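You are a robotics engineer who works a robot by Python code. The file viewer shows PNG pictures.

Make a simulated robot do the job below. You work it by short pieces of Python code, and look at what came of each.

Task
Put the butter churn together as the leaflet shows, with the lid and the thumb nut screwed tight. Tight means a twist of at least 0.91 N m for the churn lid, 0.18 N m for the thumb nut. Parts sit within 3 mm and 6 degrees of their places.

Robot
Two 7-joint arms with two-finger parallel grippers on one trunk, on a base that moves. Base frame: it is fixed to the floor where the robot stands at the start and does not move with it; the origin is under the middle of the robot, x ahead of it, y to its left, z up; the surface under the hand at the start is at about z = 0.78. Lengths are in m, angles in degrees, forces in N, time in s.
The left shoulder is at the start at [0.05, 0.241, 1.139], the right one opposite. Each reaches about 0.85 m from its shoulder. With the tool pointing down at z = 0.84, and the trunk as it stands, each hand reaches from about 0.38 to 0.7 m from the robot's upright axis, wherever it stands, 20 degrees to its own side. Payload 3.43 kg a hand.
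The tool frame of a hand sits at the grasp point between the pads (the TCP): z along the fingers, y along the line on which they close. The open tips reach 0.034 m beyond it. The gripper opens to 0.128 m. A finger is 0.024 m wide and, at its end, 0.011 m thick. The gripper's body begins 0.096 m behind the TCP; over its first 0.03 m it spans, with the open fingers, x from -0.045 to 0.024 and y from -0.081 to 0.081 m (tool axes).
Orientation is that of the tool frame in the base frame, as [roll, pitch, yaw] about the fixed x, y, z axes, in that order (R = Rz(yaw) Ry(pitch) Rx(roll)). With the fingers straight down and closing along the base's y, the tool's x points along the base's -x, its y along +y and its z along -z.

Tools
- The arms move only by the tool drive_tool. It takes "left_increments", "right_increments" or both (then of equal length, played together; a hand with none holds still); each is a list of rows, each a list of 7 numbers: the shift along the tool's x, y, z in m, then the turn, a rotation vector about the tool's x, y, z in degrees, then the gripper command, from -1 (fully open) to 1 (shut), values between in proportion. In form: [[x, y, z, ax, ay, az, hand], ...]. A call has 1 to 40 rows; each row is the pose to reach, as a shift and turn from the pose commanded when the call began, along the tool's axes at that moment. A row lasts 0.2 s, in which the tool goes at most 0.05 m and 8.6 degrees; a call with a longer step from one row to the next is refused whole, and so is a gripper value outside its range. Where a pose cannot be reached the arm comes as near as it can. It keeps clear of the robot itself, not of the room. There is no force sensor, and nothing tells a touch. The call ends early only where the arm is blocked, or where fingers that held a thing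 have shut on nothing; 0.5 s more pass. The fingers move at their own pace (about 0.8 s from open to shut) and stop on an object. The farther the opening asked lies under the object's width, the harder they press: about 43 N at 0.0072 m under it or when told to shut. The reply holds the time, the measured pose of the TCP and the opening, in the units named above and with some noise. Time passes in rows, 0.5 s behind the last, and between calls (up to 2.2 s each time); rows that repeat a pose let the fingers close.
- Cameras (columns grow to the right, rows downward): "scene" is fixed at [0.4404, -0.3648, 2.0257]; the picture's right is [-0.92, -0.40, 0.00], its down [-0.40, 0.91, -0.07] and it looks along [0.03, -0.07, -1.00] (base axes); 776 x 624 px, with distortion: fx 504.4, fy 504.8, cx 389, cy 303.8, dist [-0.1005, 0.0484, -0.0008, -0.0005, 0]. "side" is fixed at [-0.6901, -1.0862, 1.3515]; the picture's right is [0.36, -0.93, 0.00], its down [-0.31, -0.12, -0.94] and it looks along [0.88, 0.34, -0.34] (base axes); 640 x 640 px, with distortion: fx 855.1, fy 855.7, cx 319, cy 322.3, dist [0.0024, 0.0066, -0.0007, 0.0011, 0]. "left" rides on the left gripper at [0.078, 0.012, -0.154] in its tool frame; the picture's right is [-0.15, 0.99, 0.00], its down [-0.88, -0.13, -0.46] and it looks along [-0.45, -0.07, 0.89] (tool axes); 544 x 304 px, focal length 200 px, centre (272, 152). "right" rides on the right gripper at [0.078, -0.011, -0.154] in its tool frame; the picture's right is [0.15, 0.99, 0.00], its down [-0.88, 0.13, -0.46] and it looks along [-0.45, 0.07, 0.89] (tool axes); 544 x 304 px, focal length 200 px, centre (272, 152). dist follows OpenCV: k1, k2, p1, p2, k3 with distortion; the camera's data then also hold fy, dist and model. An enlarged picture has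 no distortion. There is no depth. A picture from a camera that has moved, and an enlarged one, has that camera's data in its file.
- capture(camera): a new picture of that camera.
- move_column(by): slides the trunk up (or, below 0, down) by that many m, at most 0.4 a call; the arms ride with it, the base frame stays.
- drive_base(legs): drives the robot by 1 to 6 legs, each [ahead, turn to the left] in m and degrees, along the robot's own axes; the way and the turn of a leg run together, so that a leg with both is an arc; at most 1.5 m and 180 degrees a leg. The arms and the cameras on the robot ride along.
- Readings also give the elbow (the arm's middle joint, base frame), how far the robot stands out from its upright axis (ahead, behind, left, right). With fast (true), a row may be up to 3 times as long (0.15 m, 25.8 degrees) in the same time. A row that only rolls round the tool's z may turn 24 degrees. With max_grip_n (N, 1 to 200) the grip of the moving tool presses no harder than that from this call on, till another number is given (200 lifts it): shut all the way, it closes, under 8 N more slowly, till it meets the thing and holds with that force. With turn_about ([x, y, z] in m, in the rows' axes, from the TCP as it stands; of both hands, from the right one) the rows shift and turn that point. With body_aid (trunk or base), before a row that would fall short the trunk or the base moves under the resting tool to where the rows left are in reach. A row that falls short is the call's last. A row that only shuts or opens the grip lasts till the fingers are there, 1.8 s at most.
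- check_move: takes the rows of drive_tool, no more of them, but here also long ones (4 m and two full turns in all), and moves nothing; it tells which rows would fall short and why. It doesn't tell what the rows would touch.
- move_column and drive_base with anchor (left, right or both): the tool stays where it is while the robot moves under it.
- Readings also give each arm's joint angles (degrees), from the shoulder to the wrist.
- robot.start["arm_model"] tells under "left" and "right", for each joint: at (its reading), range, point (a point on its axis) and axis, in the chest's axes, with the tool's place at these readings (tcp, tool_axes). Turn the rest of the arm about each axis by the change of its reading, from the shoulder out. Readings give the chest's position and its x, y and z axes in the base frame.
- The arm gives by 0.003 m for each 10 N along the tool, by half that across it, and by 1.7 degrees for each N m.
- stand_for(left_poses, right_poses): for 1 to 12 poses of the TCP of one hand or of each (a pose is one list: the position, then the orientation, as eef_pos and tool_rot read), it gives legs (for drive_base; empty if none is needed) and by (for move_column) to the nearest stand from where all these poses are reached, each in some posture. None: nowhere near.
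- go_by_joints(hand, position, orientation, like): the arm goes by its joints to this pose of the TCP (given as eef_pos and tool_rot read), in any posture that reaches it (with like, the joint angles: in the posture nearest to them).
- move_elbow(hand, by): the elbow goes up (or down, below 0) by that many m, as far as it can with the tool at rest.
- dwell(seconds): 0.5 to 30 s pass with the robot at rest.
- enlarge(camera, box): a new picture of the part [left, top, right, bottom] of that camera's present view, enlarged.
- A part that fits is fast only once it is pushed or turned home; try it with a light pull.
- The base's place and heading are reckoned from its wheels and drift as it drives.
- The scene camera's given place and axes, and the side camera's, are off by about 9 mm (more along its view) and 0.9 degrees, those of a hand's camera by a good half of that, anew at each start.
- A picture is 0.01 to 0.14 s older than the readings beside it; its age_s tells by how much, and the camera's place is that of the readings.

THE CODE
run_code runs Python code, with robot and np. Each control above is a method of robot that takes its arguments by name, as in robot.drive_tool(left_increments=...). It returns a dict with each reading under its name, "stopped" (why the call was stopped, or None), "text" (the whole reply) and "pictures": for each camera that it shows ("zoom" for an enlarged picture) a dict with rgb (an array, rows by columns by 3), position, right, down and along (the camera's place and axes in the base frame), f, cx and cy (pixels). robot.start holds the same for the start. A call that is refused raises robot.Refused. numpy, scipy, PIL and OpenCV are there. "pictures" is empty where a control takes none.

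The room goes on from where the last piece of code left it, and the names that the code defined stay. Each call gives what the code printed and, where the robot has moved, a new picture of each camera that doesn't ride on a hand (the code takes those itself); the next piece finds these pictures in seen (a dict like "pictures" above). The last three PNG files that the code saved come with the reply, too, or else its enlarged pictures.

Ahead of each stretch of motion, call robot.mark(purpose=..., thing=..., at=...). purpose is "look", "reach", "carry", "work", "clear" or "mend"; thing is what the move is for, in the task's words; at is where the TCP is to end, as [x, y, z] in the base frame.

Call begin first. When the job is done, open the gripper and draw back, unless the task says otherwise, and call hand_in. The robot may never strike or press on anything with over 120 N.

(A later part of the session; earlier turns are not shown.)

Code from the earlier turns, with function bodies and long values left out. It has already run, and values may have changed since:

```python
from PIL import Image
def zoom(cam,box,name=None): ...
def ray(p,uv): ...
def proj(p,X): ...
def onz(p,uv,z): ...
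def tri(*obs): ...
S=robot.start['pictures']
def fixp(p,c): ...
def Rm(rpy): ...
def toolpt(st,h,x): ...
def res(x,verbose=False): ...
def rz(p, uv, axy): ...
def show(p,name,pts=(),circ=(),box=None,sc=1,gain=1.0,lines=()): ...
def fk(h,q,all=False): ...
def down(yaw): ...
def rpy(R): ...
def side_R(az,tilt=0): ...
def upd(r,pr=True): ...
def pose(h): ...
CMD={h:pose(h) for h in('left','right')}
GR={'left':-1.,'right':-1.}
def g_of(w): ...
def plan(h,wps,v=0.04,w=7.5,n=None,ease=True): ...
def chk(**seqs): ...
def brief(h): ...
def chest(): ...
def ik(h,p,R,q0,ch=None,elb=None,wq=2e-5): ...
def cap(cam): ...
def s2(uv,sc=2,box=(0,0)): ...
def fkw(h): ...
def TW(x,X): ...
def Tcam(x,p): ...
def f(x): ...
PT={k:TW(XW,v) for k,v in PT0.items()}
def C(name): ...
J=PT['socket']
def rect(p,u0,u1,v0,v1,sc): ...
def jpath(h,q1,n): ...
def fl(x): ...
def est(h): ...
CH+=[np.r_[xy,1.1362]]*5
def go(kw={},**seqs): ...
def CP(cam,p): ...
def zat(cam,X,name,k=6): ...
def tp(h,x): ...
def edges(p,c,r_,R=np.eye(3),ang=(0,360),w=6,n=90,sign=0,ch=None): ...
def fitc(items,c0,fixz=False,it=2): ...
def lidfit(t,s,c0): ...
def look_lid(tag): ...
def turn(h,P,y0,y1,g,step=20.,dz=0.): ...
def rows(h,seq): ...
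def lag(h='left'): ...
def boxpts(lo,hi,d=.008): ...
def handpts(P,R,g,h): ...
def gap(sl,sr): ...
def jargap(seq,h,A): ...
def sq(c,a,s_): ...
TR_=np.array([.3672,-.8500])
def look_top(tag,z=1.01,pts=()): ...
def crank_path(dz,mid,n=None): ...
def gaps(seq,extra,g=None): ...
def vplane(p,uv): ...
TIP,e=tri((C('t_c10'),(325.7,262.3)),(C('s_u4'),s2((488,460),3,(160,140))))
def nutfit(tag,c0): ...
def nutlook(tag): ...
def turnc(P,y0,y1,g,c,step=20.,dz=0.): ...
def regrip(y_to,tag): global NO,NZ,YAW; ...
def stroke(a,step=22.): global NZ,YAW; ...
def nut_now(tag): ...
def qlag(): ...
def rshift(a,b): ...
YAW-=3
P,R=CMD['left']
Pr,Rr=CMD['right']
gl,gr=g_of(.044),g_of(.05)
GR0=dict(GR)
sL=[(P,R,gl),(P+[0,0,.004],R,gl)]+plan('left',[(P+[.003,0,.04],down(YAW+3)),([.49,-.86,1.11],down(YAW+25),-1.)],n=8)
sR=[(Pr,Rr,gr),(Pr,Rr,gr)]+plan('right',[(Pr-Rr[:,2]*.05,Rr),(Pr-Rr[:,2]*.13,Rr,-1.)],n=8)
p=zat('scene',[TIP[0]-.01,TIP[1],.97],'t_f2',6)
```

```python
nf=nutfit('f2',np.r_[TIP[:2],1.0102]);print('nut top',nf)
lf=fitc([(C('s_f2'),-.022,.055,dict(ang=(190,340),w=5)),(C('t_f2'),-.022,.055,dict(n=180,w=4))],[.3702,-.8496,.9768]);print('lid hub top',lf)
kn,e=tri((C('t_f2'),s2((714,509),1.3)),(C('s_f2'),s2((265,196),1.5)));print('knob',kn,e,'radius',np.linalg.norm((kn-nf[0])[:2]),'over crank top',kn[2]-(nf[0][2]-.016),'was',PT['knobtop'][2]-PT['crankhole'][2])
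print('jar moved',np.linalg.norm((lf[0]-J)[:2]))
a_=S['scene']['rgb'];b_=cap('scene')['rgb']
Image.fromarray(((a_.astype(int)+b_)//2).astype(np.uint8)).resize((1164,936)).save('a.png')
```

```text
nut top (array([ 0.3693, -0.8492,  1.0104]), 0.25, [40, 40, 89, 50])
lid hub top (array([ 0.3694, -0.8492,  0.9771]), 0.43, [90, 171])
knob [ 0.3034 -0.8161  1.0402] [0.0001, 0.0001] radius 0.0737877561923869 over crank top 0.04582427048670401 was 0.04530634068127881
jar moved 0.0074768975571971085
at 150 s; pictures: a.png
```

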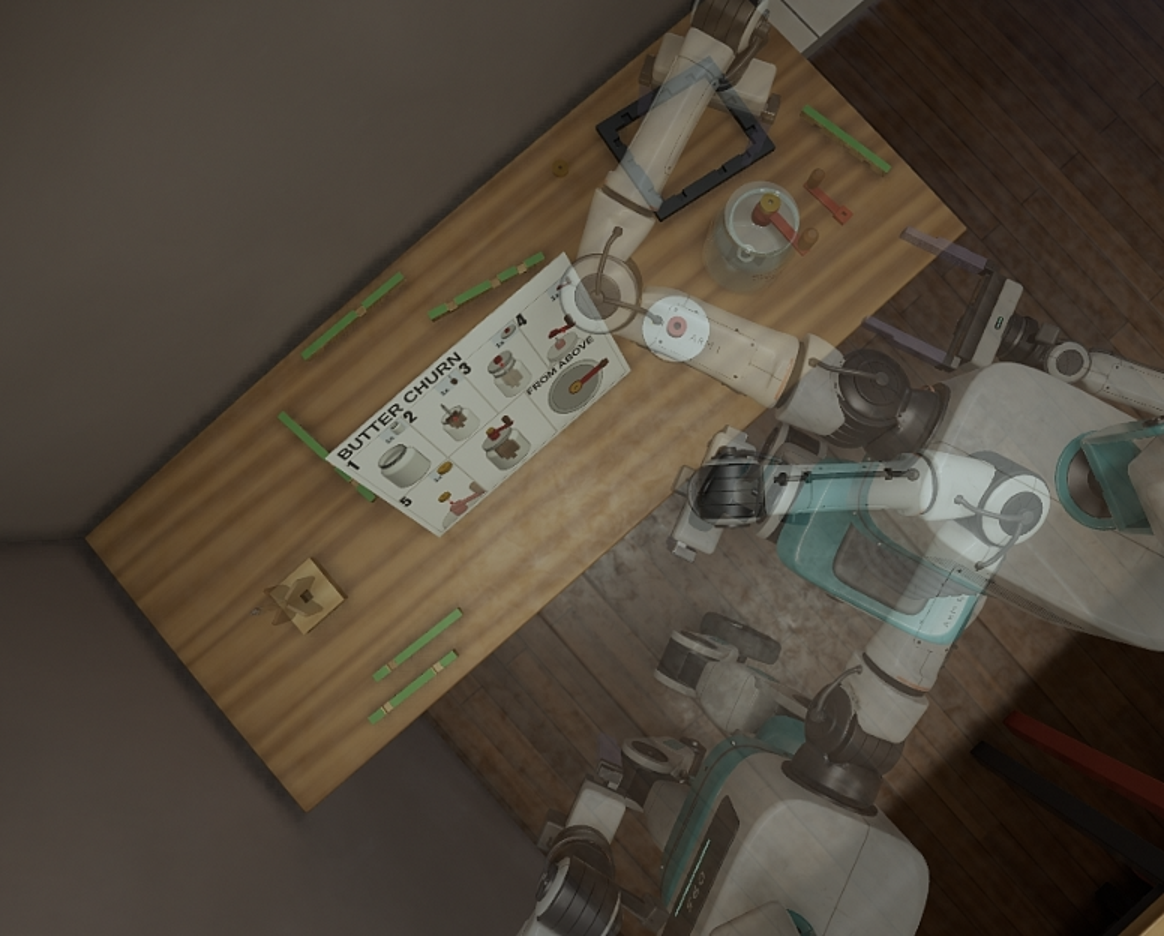

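Request:
hand_in()

```text
Handed in.
```

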